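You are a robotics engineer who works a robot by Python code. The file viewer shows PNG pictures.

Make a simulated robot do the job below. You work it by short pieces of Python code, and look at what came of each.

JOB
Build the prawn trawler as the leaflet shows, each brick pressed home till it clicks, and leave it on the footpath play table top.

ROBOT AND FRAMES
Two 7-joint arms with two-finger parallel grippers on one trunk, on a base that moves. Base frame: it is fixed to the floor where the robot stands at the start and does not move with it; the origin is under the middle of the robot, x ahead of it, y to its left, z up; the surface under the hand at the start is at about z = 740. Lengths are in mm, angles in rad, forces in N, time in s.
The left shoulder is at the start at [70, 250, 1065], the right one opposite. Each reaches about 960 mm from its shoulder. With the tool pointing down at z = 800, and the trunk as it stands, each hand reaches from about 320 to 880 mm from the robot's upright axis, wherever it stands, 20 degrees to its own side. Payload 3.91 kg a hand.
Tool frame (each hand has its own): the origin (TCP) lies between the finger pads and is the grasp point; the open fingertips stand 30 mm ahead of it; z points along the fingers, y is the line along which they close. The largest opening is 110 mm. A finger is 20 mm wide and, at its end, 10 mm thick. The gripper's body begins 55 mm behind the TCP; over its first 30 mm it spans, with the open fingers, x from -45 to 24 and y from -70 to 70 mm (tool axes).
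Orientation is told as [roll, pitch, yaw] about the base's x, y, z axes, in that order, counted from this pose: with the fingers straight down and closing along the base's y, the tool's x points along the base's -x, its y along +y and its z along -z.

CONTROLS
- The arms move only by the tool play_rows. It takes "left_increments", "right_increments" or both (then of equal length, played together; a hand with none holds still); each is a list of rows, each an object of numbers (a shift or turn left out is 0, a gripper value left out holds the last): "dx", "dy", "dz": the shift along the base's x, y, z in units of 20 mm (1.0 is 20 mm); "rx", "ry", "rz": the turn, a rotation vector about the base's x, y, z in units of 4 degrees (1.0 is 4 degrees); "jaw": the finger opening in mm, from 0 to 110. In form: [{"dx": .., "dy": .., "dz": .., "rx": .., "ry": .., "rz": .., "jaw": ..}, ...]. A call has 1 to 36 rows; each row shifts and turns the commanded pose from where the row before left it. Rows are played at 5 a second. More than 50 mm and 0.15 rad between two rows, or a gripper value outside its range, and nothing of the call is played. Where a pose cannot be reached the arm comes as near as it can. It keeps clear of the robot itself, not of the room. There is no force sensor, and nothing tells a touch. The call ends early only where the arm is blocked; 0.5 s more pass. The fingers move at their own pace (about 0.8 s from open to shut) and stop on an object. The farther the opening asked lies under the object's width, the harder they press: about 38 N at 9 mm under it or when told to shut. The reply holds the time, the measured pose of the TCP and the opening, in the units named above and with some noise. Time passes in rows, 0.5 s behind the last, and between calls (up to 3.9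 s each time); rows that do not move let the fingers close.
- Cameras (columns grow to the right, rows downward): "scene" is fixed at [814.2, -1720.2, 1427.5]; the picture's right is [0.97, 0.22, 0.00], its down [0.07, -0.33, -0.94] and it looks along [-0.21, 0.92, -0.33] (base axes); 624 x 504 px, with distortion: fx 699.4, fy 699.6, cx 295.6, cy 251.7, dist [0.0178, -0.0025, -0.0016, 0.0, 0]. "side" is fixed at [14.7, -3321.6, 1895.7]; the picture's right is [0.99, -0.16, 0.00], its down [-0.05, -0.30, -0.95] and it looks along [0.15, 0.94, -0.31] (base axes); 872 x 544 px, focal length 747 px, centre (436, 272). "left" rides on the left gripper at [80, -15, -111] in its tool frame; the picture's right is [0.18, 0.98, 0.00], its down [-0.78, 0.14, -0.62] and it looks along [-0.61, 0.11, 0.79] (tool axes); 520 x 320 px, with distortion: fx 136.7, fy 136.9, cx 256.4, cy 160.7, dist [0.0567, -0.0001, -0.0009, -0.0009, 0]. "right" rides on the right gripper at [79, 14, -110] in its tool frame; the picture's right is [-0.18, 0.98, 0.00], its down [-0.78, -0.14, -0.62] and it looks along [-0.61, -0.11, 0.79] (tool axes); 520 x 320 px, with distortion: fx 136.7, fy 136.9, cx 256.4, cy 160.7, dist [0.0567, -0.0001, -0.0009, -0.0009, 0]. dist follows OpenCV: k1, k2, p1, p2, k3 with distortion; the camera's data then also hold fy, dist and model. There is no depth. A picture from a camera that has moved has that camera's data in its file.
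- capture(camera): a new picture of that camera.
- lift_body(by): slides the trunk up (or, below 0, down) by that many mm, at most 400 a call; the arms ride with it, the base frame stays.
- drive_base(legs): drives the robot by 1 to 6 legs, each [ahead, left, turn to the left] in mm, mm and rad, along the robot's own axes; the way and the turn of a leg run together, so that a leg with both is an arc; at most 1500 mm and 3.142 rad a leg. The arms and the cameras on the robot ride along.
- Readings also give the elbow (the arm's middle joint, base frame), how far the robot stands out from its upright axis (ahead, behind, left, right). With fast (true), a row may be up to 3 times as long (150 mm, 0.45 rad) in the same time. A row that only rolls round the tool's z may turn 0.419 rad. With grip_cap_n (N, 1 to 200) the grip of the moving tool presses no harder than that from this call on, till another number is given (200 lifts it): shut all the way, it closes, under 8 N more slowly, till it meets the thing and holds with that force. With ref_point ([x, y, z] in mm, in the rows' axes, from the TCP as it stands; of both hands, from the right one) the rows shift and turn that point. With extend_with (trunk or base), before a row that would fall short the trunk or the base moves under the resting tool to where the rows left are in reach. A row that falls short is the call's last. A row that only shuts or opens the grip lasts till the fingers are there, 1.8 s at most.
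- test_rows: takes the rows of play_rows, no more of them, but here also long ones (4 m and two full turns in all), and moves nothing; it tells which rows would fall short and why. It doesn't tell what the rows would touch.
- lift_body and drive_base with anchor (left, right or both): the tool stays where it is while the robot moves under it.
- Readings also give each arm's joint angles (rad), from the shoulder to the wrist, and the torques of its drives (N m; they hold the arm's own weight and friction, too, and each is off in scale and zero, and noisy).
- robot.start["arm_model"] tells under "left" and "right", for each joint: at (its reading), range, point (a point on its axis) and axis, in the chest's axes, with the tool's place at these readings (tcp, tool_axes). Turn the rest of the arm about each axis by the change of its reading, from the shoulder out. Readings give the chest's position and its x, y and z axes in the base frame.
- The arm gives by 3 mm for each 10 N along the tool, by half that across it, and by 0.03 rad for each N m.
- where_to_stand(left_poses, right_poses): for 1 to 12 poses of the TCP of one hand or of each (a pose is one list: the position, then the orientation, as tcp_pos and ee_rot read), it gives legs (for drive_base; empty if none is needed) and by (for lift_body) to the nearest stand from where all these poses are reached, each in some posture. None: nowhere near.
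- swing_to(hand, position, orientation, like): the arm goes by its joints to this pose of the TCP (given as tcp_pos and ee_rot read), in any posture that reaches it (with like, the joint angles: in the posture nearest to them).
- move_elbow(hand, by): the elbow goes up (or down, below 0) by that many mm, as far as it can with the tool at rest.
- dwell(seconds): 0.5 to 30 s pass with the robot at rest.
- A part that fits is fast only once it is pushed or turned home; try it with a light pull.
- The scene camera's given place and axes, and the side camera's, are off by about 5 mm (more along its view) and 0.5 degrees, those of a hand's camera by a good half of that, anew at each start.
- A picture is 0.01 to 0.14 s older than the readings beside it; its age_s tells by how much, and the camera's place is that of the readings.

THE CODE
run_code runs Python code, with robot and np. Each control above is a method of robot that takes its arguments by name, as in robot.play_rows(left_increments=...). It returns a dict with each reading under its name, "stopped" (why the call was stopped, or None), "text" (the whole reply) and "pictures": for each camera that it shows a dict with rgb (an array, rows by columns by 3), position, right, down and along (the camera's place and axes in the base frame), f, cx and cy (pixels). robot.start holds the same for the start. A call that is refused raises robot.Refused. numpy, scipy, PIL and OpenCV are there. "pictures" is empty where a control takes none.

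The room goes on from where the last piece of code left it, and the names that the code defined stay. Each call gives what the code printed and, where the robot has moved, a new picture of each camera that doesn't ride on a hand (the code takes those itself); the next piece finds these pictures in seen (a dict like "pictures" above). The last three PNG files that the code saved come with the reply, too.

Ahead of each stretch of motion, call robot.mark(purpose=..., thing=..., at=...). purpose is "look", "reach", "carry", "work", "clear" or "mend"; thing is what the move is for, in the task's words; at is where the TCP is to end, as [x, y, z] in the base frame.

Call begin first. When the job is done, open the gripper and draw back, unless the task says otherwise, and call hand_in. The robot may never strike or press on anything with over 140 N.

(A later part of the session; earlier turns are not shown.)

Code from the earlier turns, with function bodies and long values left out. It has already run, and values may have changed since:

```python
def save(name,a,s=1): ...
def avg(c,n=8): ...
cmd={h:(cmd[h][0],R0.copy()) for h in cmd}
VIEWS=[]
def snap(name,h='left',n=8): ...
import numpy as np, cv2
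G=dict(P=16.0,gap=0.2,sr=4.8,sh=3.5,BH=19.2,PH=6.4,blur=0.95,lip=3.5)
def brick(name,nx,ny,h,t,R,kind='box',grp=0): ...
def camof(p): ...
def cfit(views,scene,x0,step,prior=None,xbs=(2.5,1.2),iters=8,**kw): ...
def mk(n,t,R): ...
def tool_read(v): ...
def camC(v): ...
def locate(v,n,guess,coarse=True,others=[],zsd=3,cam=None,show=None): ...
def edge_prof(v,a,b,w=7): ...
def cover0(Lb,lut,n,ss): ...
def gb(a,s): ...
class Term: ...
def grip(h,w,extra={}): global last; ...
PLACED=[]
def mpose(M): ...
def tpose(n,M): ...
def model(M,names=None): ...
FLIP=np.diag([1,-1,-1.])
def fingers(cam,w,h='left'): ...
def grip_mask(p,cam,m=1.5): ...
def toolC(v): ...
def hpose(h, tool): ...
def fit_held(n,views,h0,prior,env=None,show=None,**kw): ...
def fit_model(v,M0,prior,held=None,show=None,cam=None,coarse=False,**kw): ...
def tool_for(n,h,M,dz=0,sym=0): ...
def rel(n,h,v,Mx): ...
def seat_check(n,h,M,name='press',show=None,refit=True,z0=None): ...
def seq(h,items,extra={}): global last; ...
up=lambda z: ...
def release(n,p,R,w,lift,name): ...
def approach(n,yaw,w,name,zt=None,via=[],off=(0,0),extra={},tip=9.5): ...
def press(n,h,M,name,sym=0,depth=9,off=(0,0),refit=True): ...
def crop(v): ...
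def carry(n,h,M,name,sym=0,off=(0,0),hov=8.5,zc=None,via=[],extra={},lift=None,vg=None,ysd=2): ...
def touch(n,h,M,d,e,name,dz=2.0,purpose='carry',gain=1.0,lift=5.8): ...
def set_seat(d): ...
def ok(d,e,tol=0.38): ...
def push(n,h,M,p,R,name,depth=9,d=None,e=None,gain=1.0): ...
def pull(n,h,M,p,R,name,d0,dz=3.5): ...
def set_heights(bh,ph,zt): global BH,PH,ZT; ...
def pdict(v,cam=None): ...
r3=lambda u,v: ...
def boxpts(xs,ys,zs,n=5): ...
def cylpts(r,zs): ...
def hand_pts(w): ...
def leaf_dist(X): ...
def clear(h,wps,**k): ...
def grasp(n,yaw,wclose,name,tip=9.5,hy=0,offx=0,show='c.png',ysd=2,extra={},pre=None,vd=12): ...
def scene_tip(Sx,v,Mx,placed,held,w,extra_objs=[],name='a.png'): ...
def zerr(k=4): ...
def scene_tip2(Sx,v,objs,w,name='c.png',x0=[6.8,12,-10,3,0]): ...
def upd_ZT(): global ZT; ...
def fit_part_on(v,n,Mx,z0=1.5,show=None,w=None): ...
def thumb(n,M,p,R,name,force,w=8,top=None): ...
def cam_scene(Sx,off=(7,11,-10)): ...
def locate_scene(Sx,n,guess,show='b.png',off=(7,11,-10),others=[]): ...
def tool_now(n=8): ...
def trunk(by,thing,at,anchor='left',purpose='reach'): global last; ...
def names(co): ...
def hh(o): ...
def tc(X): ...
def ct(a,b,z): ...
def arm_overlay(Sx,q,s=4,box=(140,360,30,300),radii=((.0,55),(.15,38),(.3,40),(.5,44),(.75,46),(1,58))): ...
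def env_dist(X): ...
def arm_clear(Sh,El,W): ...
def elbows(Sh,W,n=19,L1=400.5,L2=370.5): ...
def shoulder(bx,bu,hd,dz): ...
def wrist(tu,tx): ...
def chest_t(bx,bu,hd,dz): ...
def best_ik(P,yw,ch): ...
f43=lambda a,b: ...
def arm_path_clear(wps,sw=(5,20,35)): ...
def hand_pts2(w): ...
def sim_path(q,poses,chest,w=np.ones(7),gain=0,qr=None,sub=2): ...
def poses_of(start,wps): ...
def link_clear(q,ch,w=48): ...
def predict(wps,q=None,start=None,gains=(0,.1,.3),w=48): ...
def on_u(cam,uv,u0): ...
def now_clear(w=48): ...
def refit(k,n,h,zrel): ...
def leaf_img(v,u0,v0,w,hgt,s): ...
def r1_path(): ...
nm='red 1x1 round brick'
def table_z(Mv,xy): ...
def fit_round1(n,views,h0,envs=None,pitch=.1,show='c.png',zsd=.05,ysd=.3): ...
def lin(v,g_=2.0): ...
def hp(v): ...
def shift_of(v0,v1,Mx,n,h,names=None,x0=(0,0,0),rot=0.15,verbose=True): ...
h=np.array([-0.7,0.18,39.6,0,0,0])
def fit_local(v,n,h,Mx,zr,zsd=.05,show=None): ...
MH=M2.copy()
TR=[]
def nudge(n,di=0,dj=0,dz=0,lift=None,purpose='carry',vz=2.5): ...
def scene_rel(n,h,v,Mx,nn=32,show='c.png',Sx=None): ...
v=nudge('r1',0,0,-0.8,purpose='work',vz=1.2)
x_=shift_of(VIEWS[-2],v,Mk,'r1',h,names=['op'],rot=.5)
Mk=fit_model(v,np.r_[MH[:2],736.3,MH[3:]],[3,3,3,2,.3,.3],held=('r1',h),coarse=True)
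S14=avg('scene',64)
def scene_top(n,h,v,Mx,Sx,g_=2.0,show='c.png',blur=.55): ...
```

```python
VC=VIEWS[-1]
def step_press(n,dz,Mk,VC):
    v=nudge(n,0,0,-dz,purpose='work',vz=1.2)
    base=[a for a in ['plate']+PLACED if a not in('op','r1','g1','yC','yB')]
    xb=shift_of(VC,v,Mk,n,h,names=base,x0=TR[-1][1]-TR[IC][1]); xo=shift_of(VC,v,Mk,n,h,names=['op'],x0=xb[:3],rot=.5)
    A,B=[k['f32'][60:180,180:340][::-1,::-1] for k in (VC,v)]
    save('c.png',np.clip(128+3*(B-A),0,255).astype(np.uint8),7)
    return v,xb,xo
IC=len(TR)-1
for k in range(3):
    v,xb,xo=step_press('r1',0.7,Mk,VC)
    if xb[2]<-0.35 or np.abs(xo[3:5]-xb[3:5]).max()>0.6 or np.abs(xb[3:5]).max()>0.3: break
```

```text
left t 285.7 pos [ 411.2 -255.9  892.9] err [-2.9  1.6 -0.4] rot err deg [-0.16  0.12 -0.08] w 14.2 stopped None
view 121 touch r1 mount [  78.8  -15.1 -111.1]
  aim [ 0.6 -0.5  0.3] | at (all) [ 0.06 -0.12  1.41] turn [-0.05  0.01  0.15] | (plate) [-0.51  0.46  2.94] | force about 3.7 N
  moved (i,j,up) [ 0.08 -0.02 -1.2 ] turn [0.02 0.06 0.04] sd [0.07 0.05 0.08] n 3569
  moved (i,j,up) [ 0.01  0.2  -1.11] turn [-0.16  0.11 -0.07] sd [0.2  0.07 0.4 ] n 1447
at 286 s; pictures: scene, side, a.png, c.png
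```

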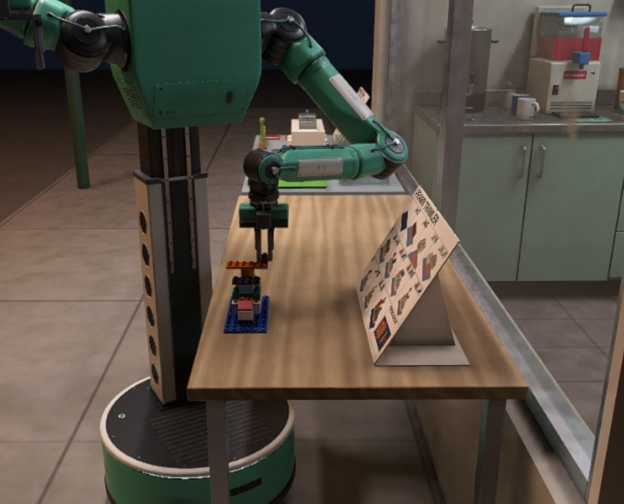

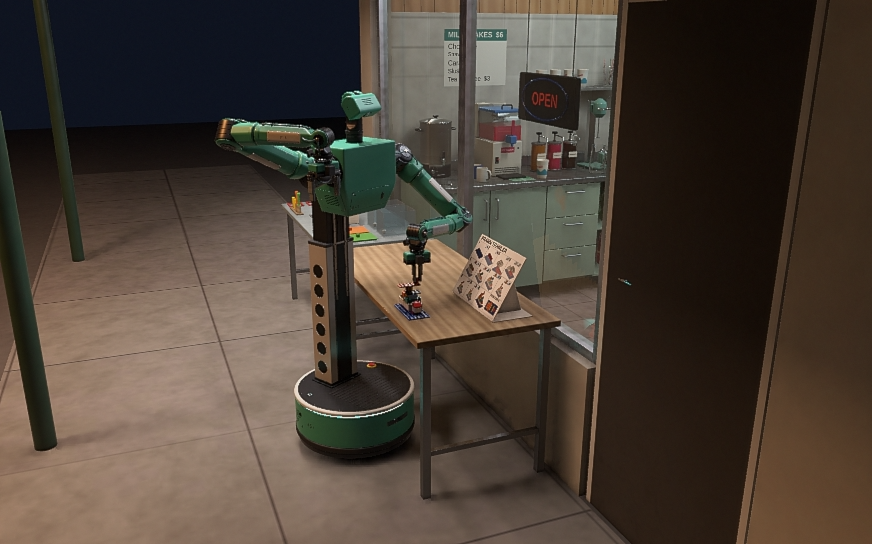

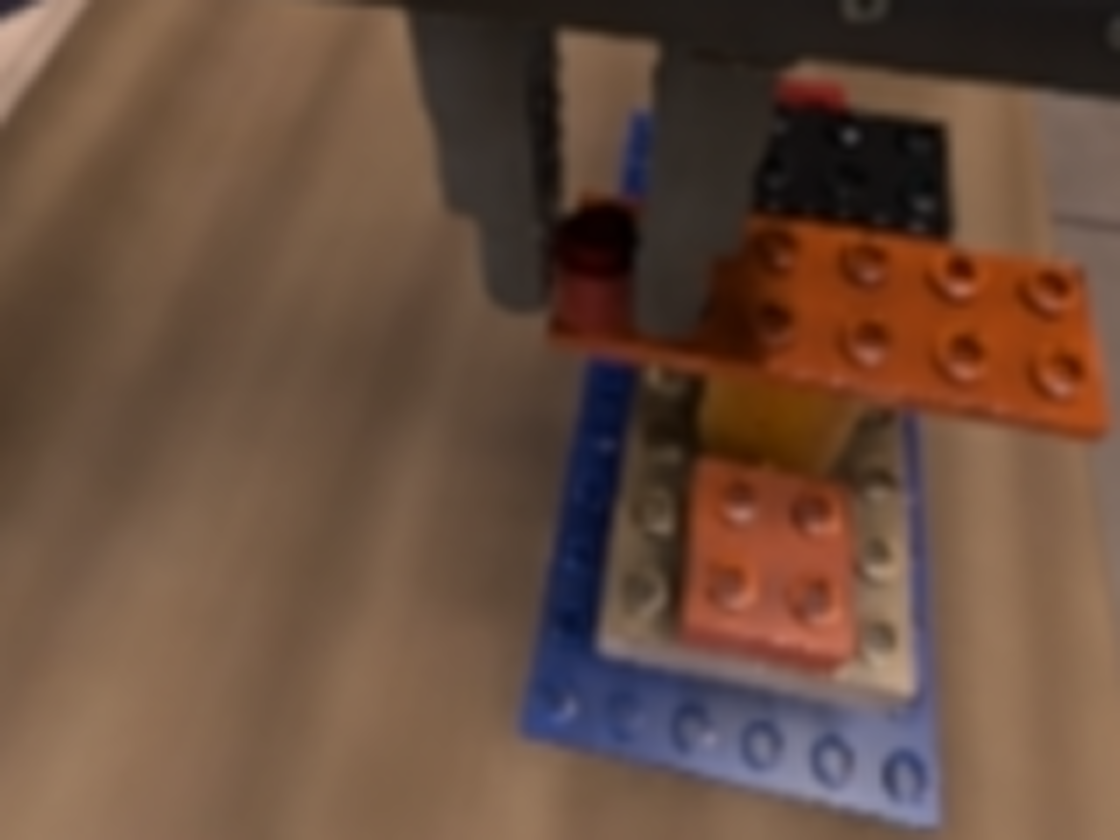

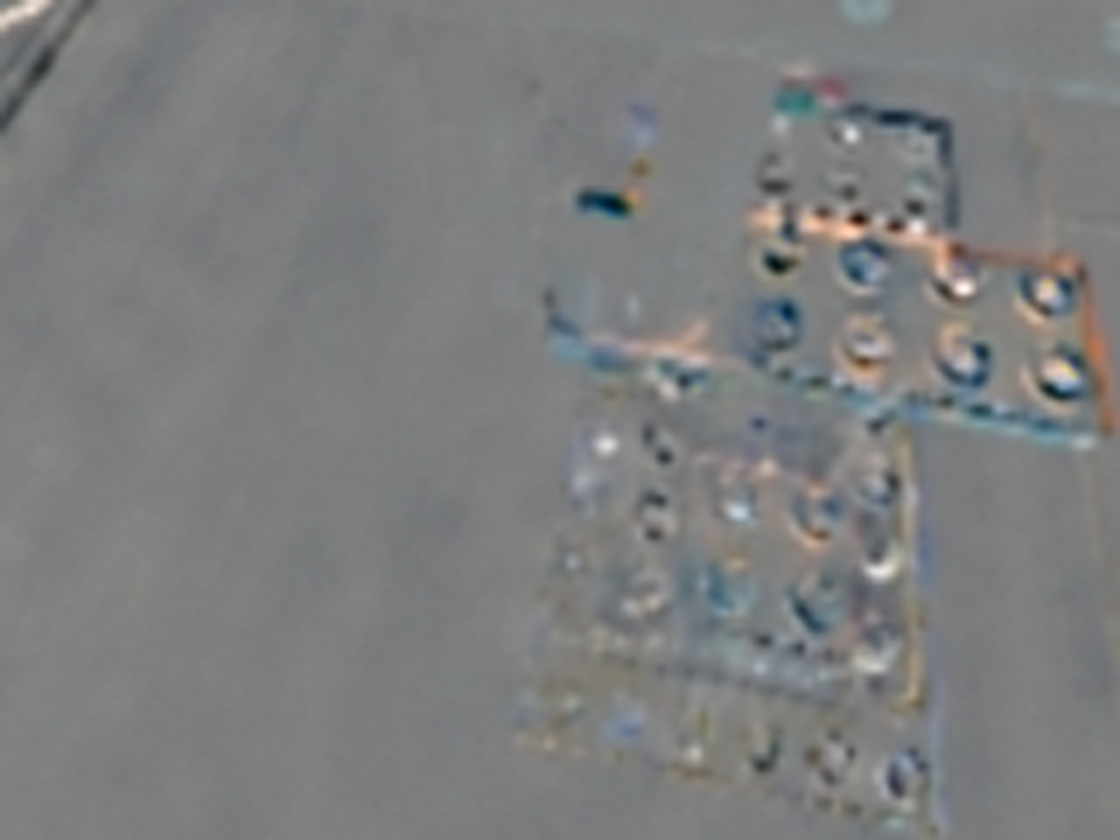

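```python
v,xb,xo=step_press('r1',2.6,Mk,VC)
```

```text
left t 286.7 pos [ 411.4 -256.5  890.9] err [-2.7  1.   0.2] rot err deg [-0.16  0.12 -0.08] w 14.2 stopped None
view 122 touch r1 mount [  80.2  -14.3 -110.6]
  aim [ 0.6 -0.5 -2.3] | at (all) [ 0.06 -0.11 -0.22] turn [-0.11 -0.02  0.09] | (plate) [-0.78  0.57  1.57] | force about 6.9 N
  moved (i,j,up) [ 0.02  0.03 -2.9 ] turn [-0.06 -0.02 -0.02] sd [0.07 0.05 0.07] n 3569
  moved (i,j,up) [-0.73  0.39 -1.8 ] turn [0.07 0.55 0.22] sd [0.23 0.09 0.46] n 1447
at 287 s; pictures: scene, side, a.png, c.png
```

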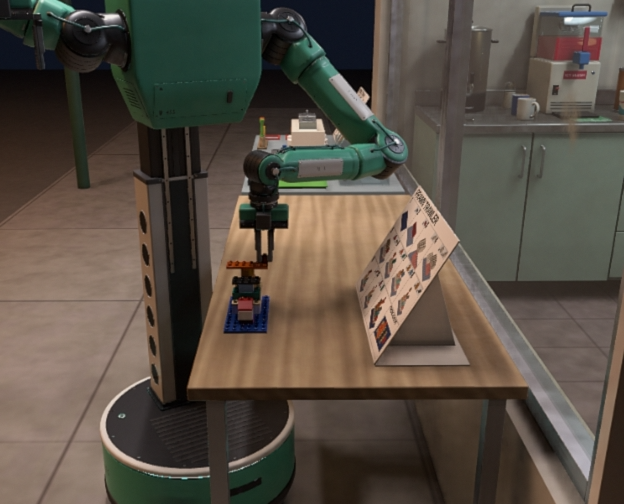

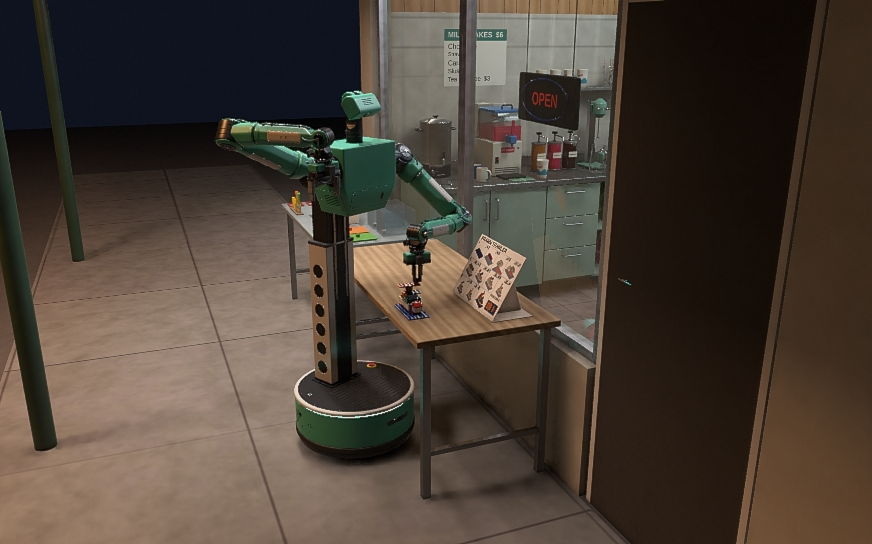

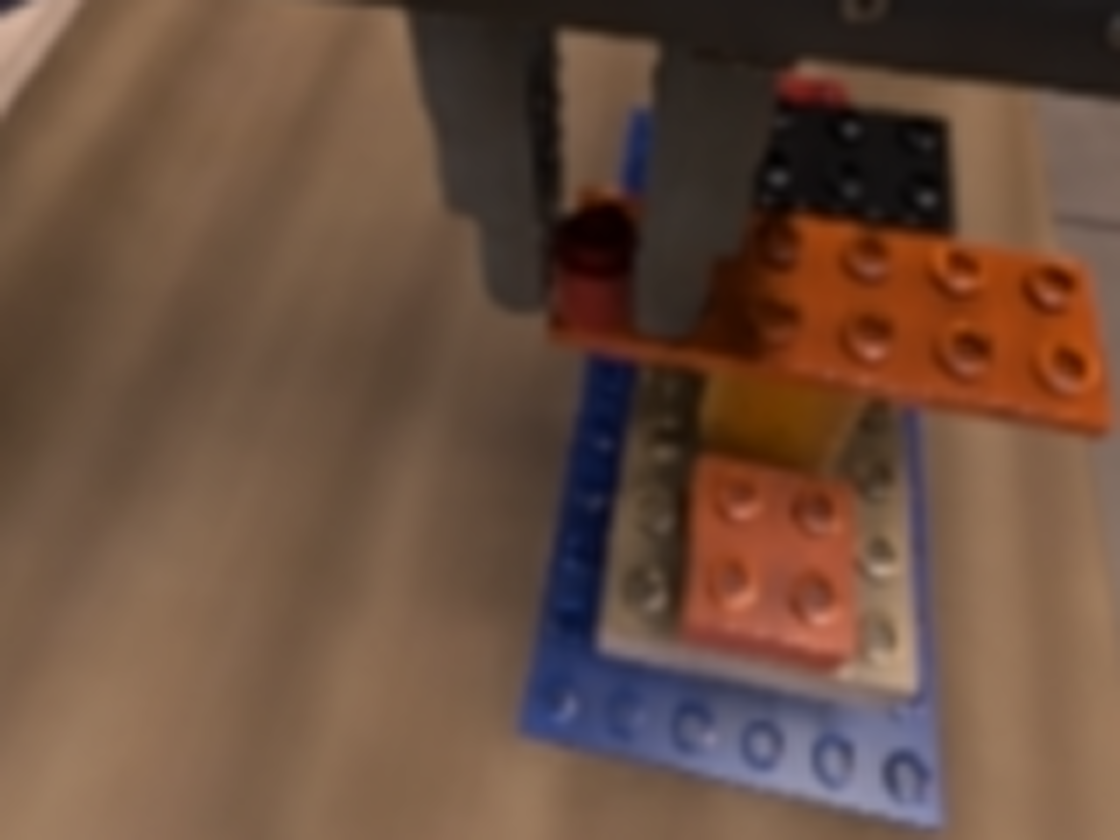

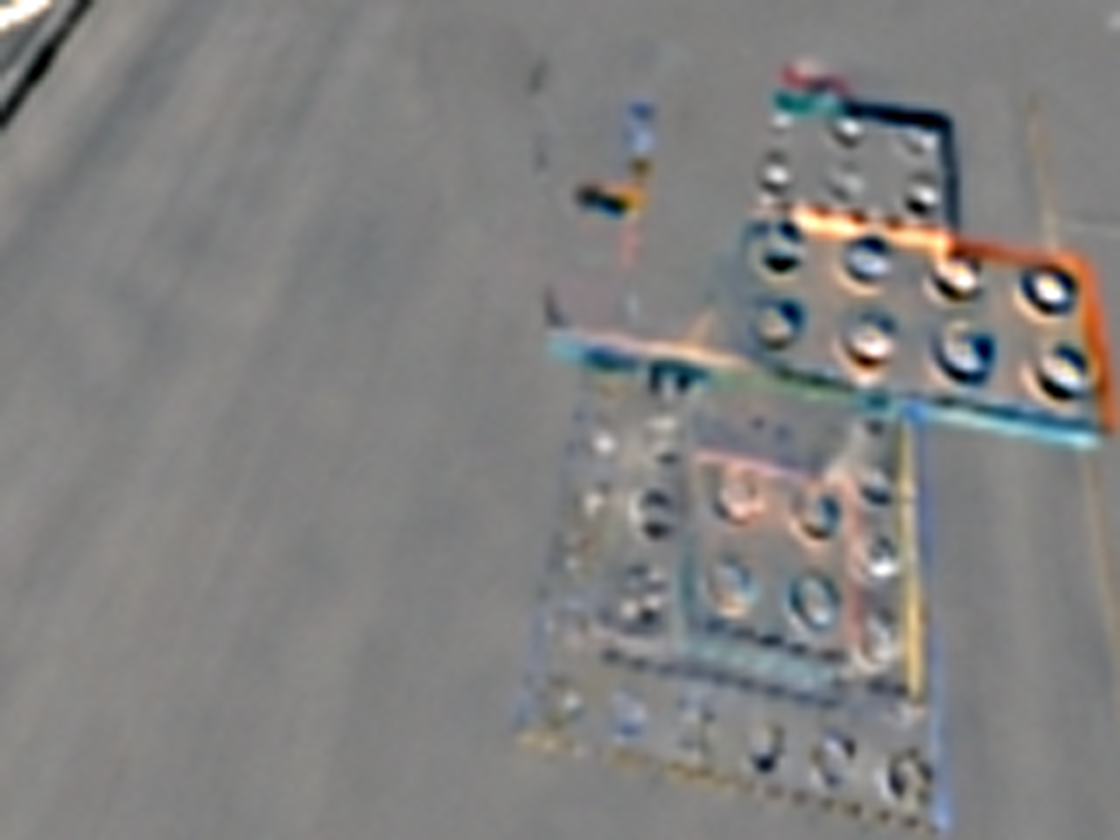

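```python
Psave=list(PLACED)
for n_,k0,k1,h_,Mx_ in (('lb',87,88,[0.98,0.2,39.6,0,0,0],[385.25,-308.26,737.72,-76.3,0.08,-0.31]),('blk',104,105,[0.2,0.2,34,90,0,0],[385.39,-305.78,737.36,-76.79,0.15,-0.06]),('yB',93,94,[0.23,0.2,37.57,0,0,0],[385.03,-308.03,737.28,-76.54,0.13,-0.12]),('yA',82,83,[-0.1,0.28,39.26,0,0,0],[385.1,-309.18,738.24,-75.85,-0.16,-0.17])):
    PLACED[:]=Psave[:Psave.index(n_)]
    try: print(n_,end=''); shift_of(VIEWS[k0],VIEWS[k1],np.array(Mx_),n_,np.array(h_),x0=(0,0,-3))
    finally: PLACED[:]=Psave
print('r1',end=''); shift_of(VIEWS[119],VIEWS[122],Mk,'r1',h,x0=(0,0,-3)); print('r1',end='');shift_of(VIEWS[120],VIEWS[122],Mk,'r1',h,x0=(0,0,-3))
S15=avg('scene',64)
save('b.png',np.clip(np.concatenate([S14['f32'][240:275,222:282],S15['f32'][240:275,222:282]],0)*1.5,0,255).astype(np.uint8),16)
save('c.png',np.clip(128+3*(S15['f32']-S14['f32'])[230:340,205:290],0,255).astype(np.uint8),9)
```

```text
lb  moved (i,j,up) [ 0.02  0.03 -3.17] turn [-0.03  0.01 -0.03] sd [0.01 0.02 0.05] n 8383
blk  moved (i,j,up) [ 0.01 -0.09 -3.05] turn [-0.03 -0.04 -0.03] sd [0.02 0.03 0.07] n 7502
yB  moved (i,j,up) [-0.   -0.07 -3.26] turn [ 0.03 -0.07 -0.06] sd [0.04 0.03 0.09] n 4198
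yA  moved (i,j,up) [ 0.03  0.06 -3.19] turn [ 0.02 -0.04 -0.  ] sd [0.03 0.02 0.09] n 4513
r1  moved (i,j,up) [ 0.02  0.11 -2.94] turn [-0.09 -0.03 -0.04] sd [0.05 0.03 0.06] n 5097
r1  moved (i,j,up) [ 0.01  0.12 -2.85] turn [-0.11 -0.02 -0.02] sd [0.05 0.03 0.06] n 5114
at 287 s; pictures: b.png, c.png
```

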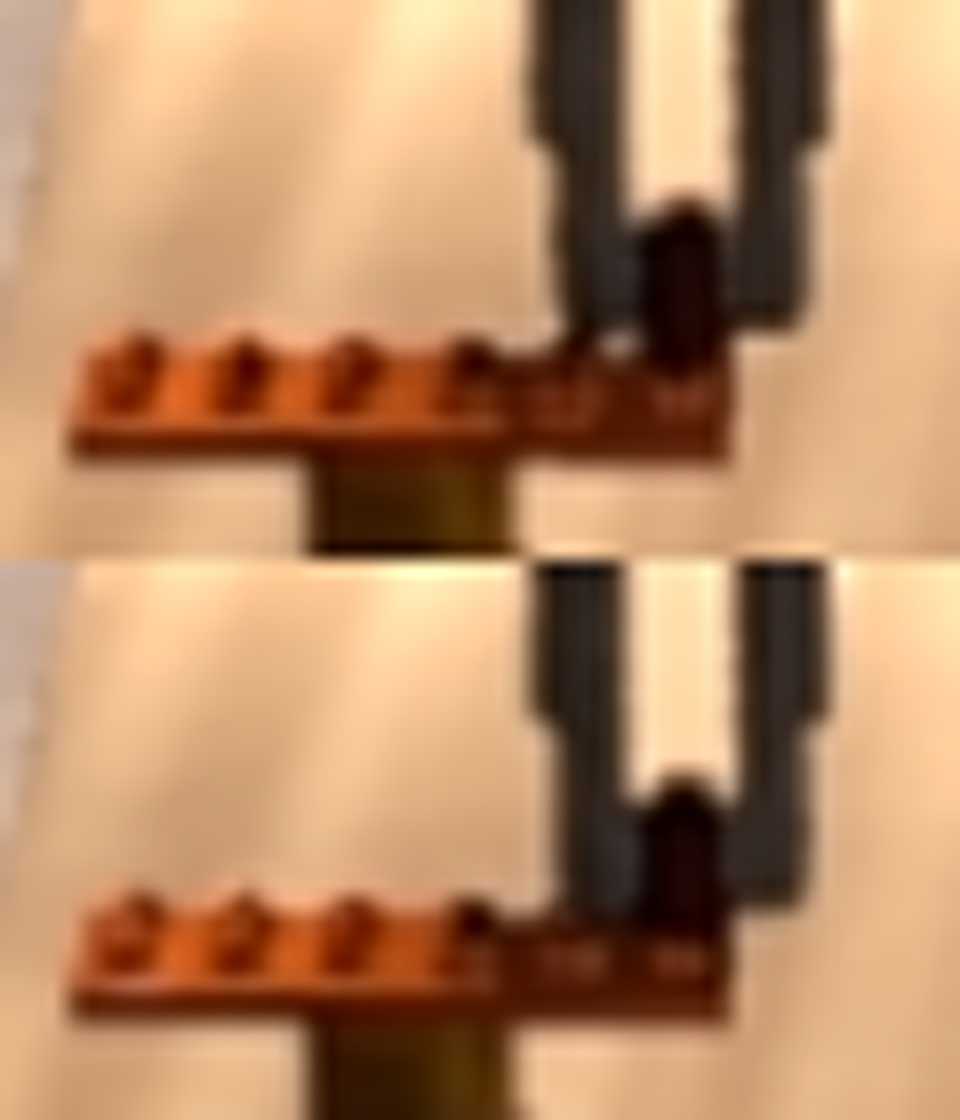

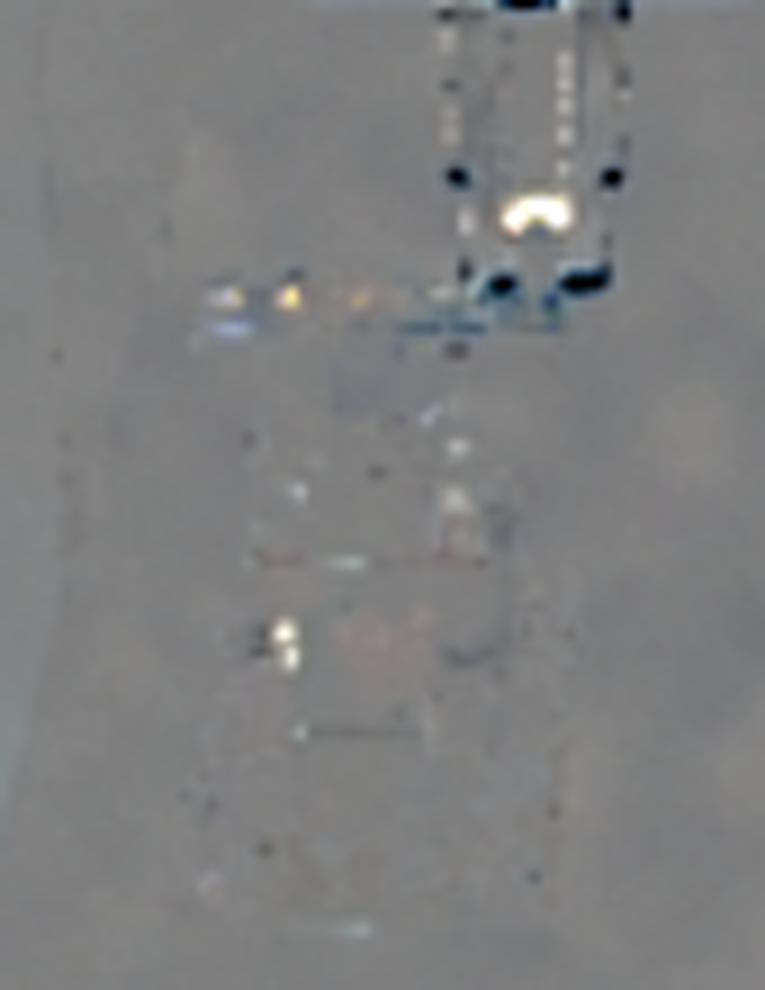

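```python
import inspect
v,xb,xo=step_press('r1',0.6,Mk,VC)
```

```text
left t 287.3 pos [ 411.5 -256.5  890.6] err [-2.6  1.   0.5] rot err deg [-0.19  0.23 -0.08] w 14.2 stopped None
view 123 touch r1 mount [  80.2  -14.5 -110.5]
  aim [ 0.6 -0.5 -2.9] | at (all) [ 0.09 -0.03 -0.69] turn [-0.17 -0.07  0.01] | (plate) [-0.29  0.5   0.8 ] | force about 7.4 N
  moved (i,j,up) [-0.    0.01 -3.05] turn [-0.03 -0.02 -0.01] sd [0.07 0.05 0.07] n 3569
  moved (i,j,up) [-0.56  0.36 -1.94] turn [0.61 0.41 0.16] sd [0.25 0.08 0.5 ] n 1447
at 287 s; pictures: scene, side, a.png, c.png
```

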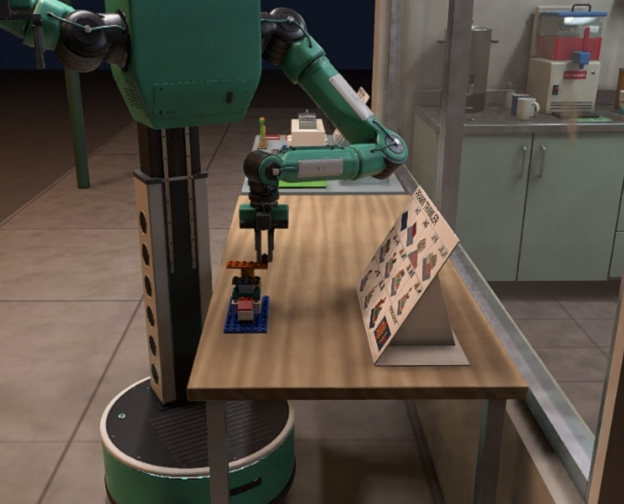

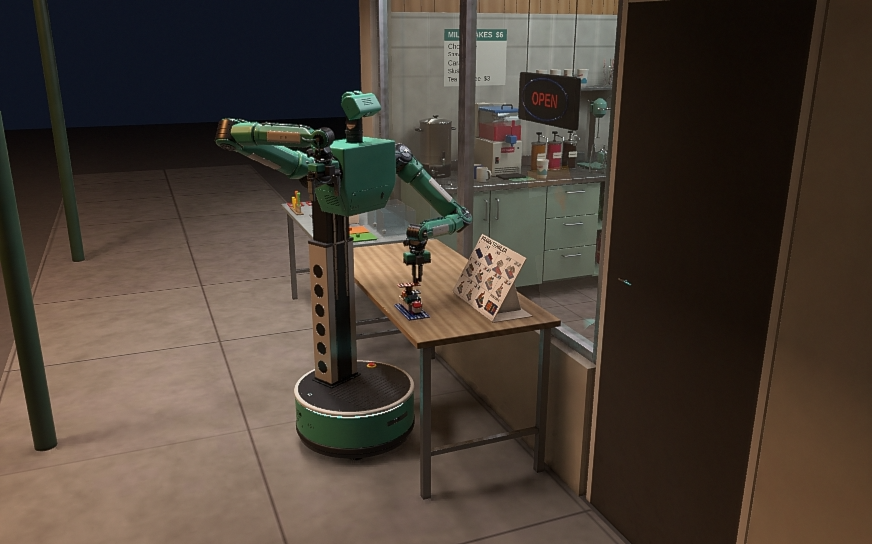

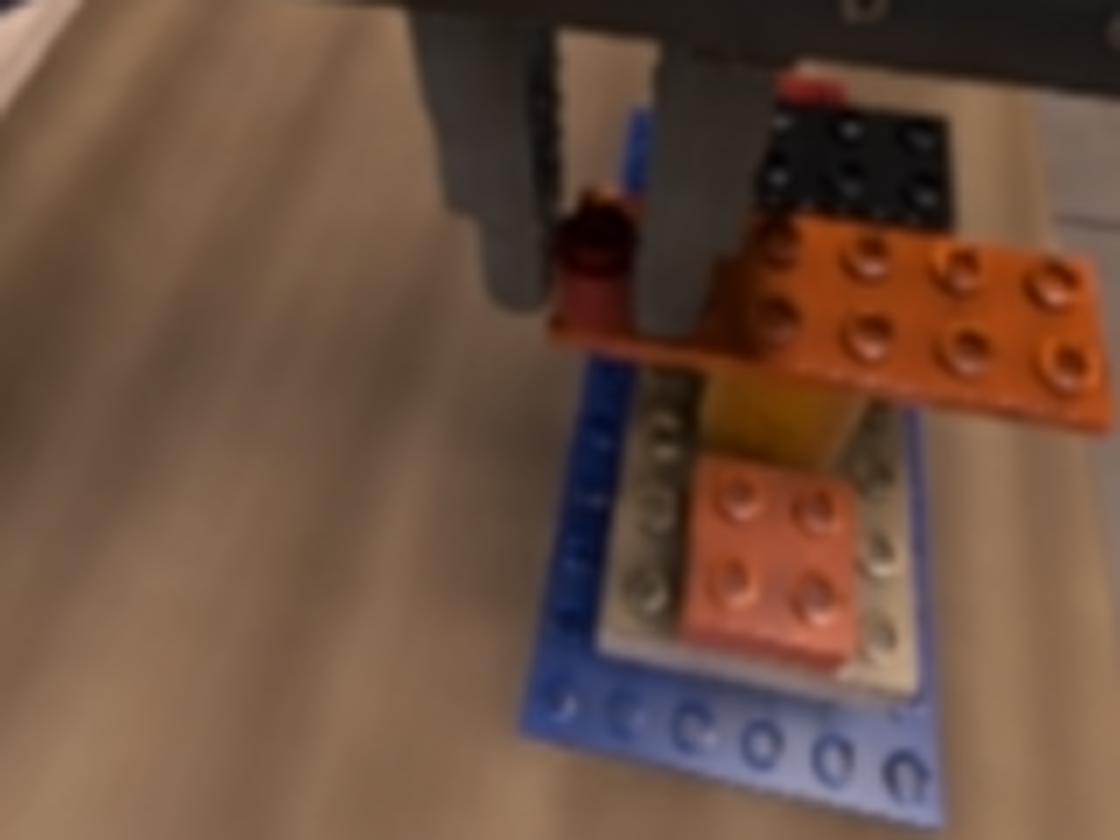

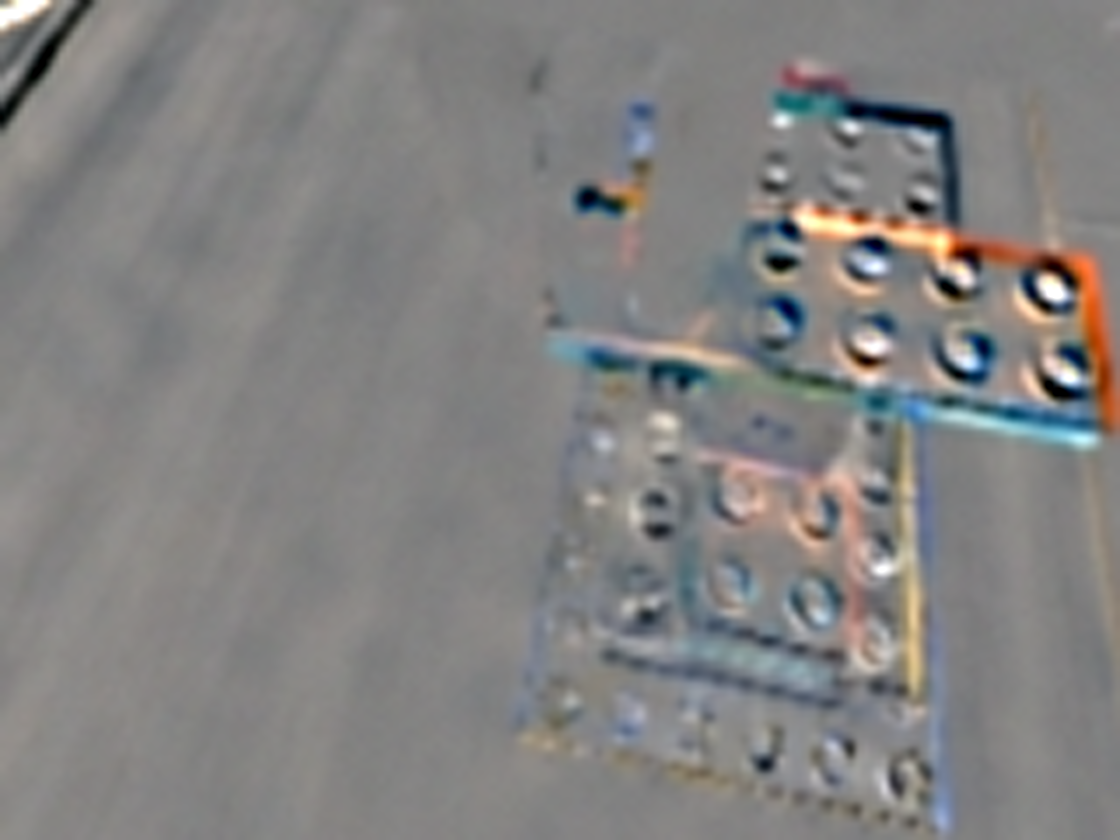

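```python
print([ (i,k.get('name',None)) for i,k in list(enumerate(VIEWS))[-8:]], IC)
base=[a for a in ['plate']+PLACED if a not in('op','r1','g1','yC','yB')]
va,vb=VIEWS[-2],VIEWS[-1]
shift_of(va,vb,Mk,'r1',h,names=base)
shift_of(va,vb,Mk,'r1',h,names=['op'],rot=.5)
shift_of(va,vb,Mk,'r1',h,names=['op'],rot=.05)
for k in VIEWS[-7:]: print(np.round(k['state']['left_tcp_pos'],2) if 'left_tcp_pos' in k['state'] else list(k['state'].keys()))
A,B=[k['f32'][60:180,180:340][::-1,::-1] for k in (va,vb)]
save('c.png',np.clip(128+8*(B-A),0,255).astype(np.uint8),7)
```

```text
[(116, 'hover r1'), (117, 'touch r1'), (118, 'touch r1'), (119, 'touch r1'), (120, 'touch r1'), (121, 'touch r1'), (122, 'touch r1'), (123, 'touch r1')] 3
  moved (i,j,up) [-0.05  0.05 -0.21] turn [-0.01 -0.    0.02] sd [0.06 0.04 0.06] n 3651
  moved (i,j,up) [-0.16  0.1   0.53] turn [0.95 0.19 0.1 ] sd [0.19 0.06 0.37] n 1452
  moved (i,j,up) [ 0.1   0.04 -0.06] turn [ 0.62  0.01 -0.02] sd [0.13 0.06 0.28] n 1452
[ 411.6 -254.7  895.3]
[ 411.2 -256.6  893.7]
[ 411.2 -256.6  893.2]
[ 411.2 -256.6  893.2]
[ 411.2 -255.9  892.9]
[ 411.4 -256.5  890.9]
[ 411.5 -256.5  890.6]
at 287 s; pictures: c.png
```

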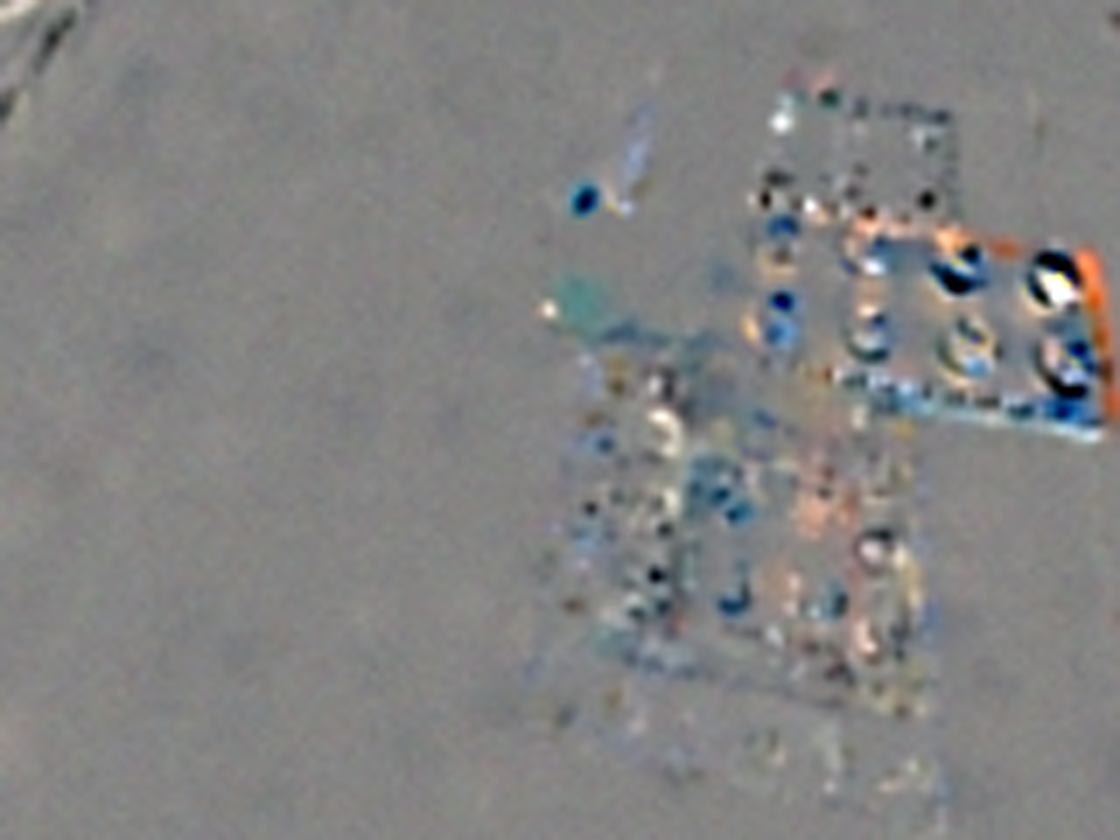

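```python
v=nudge('r1',0,0,2.5,purpose='clear',vz=2.5)
for ref in (VC,VIEWS[-3],VIEWS[-2]):
    xb=shift_of(ref,v,Mk,'r1',h,names=base,x0=(0,0,-2.8) if ref is VC else (0,0,0))
    shift_of(ref,v,Mk,'r1',h,names=['op'],rot=1.0,x0=xb[:3])
    print()
A,B=[k['f32'][60:180,180:340][::-1,::-1] for k in (VIEWS[-3],v)]
save('c.png',np.clip(128+8*(B-A),0,255).astype(np.uint8),7)
```

```text
left t 287.6 pos [ 411.5 -256.5  890.7] err [-2.6  1.  -1.9] rot err deg [-0.16  0.12 -0.08] w 14.2 stopped None
view 124 touch r1 mount [  80.1  -14.4 -110.6]
  aim [ 0.6 -0.5 -0.4] | at (all) [ 0.11 -0.03 -0.74] turn [-0.16 -0.04  0.01] | (plate) [-0.31  0.5   0.88] | force about -1.1 N
  moved (i,j,up) [ 0.02  0.   -3.1 ] turn [-0.03  0.01 -0.01] sd [0.07 0.05 0.07] n 3569
  moved (i,j,up) [-0.89  0.46 -1.26] turn [0.9  0.83 0.26] sd [0.25 0.08 0.51] n 1447

  moved (i,j,up) [ 0.    0.06 -0.26] turn [-0.01  0.03  0.01] sd [0.06 0.04 0.06] n 3651
  moved (i,j,up) [-0.38  0.12  0.92] turn [1.26 0.31 0.24] sd [0.19 0.06 0.39] n 1452

  moved (i,j,up) [ 0.04  0.02 -0.06] turn [-0.01  0.03 -0.  ] sd [0.06 0.04 0.06] n 3665
  moved (i,j,up) [-0.11  0.02  0.16] turn [0.13 0.12 0.08] sd [0.16 0.05 0.3 ] n 1461
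at 288 s; pictures: scene, side, a.png, c.png
```

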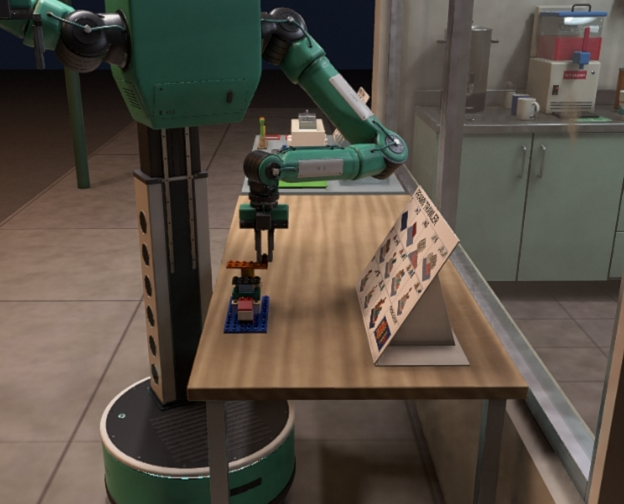

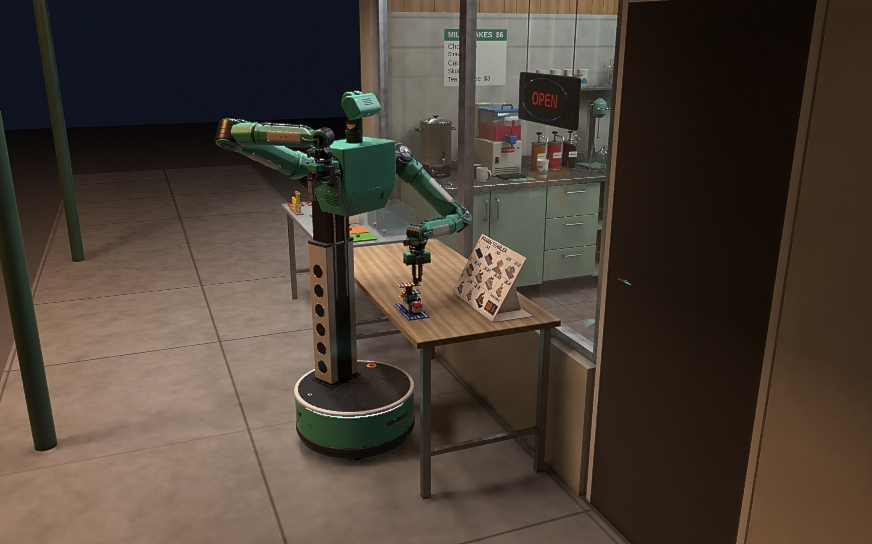

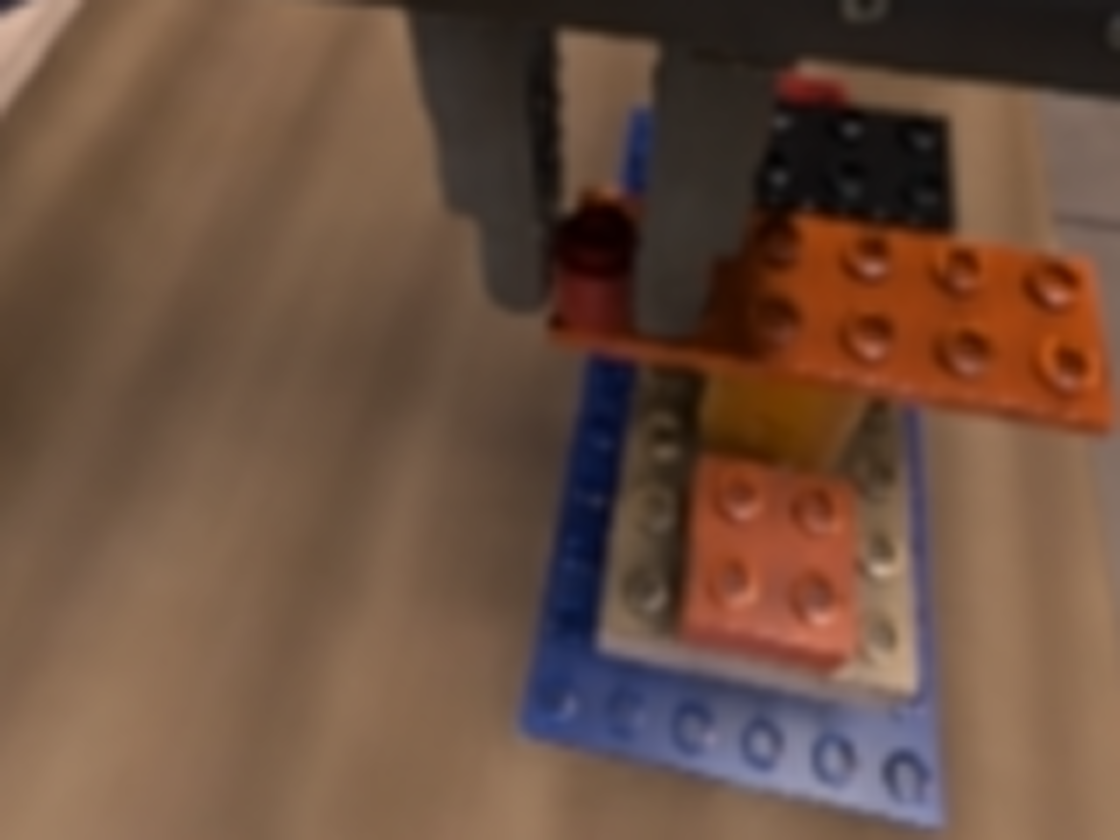

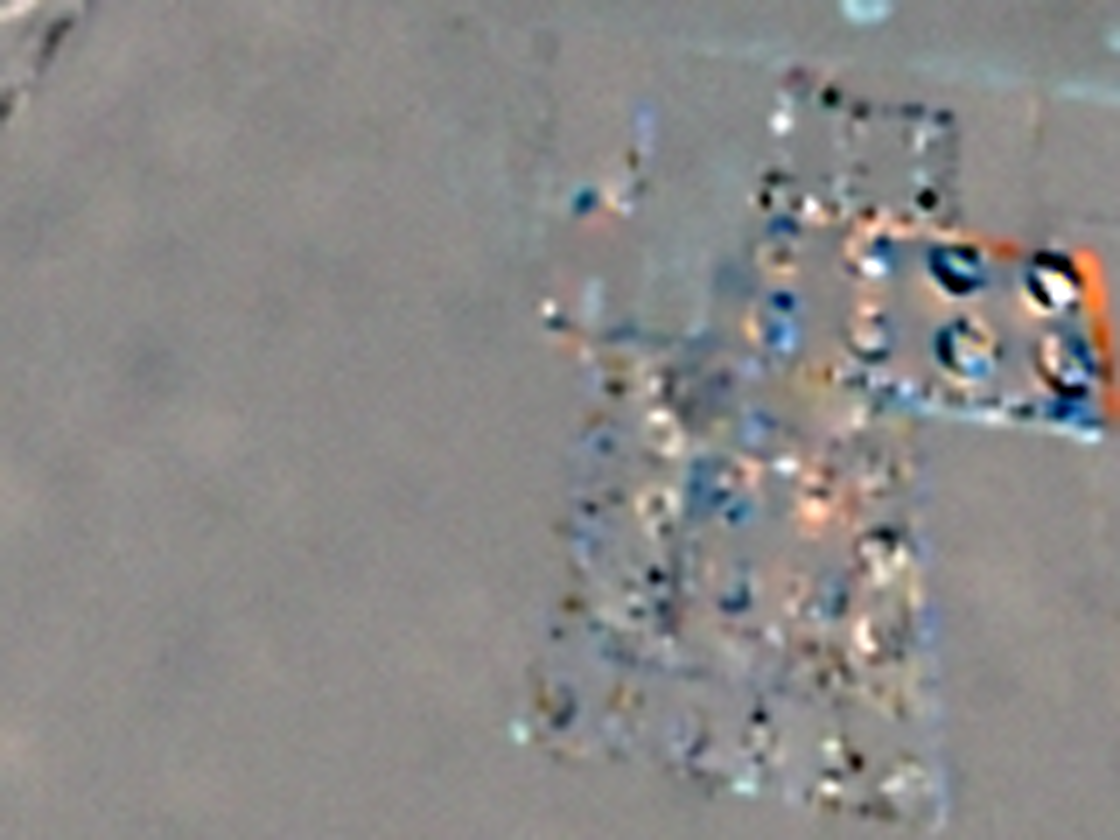

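```python
p=cmd['left'][0].copy()
robot.mark(purpose='clear',thing=nm,at=(p+up(28)).round().tolist())
seq('left',[('jaw',30)])
v=snap('open r1',n=16)
for ref in (VC,VIEWS[122],VIEWS[124]):
    xb=shift_of(ref,v,Mk,'r1',h,names=base,x0=(0,0,-2.8) if ref is VC else (0,0,0))
    shift_of(ref,v,Mk,'r1',h,names=['op'],rot=1.0,x0=xb[:3])
    print()
A,B=[k['f32'][60:180,180:340][::-1,::-1] for k in (VIEWS[122],v)]
save('c.png',np.clip(128+8*(B-A),0,255).astype(np.uint8),7)
save('a.png',v['rgb'][60:180,180:340][::-1,::-1],7)
```

```text
left t 288.2 pos [ 410.8 -256.8  890.8] err [-3.3  0.7 -1.8] rot err deg [-0.05  0.14 -0.08] w 30.3 stopped None
view 125 open r1 mount [  80.3  -13.7 -110.1]
  moved (i,j,up) [ 0.03 -0.04 -3.59] turn [-0.    0.13  0.01] sd [0.08 0.05 0.08] n 3569
  moved (i,j,up) [-0.93  0.85 -0.64] turn [ 0.97  1.1  -0.18] sd [0.27 0.09 0.55] n 1447

  moved (i,j,up) [-0.12  0.11 -0.66] turn [-0.04  0.04  0.02] sd [0.07 0.05 0.07] n 3651
  moved (i,j,up) [-0.44  0.55  1.49] turn [ 1.29  0.5  -0.15] sd [0.23 0.07 0.46] n 1452

  moved (i,j,up) [-0.03  0.04 -0.44] turn [-0.02  0.08  0.02] sd [0.07 0.05 0.07] n 3600
  moved (i,j,up) [-0.17  0.34  0.6 ] turn [ 0.24  0.3  -0.2 ] sd [0.22 0.07 0.43] n 1448
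at 288 s; pictures: scene, side, c.png, a.png
```

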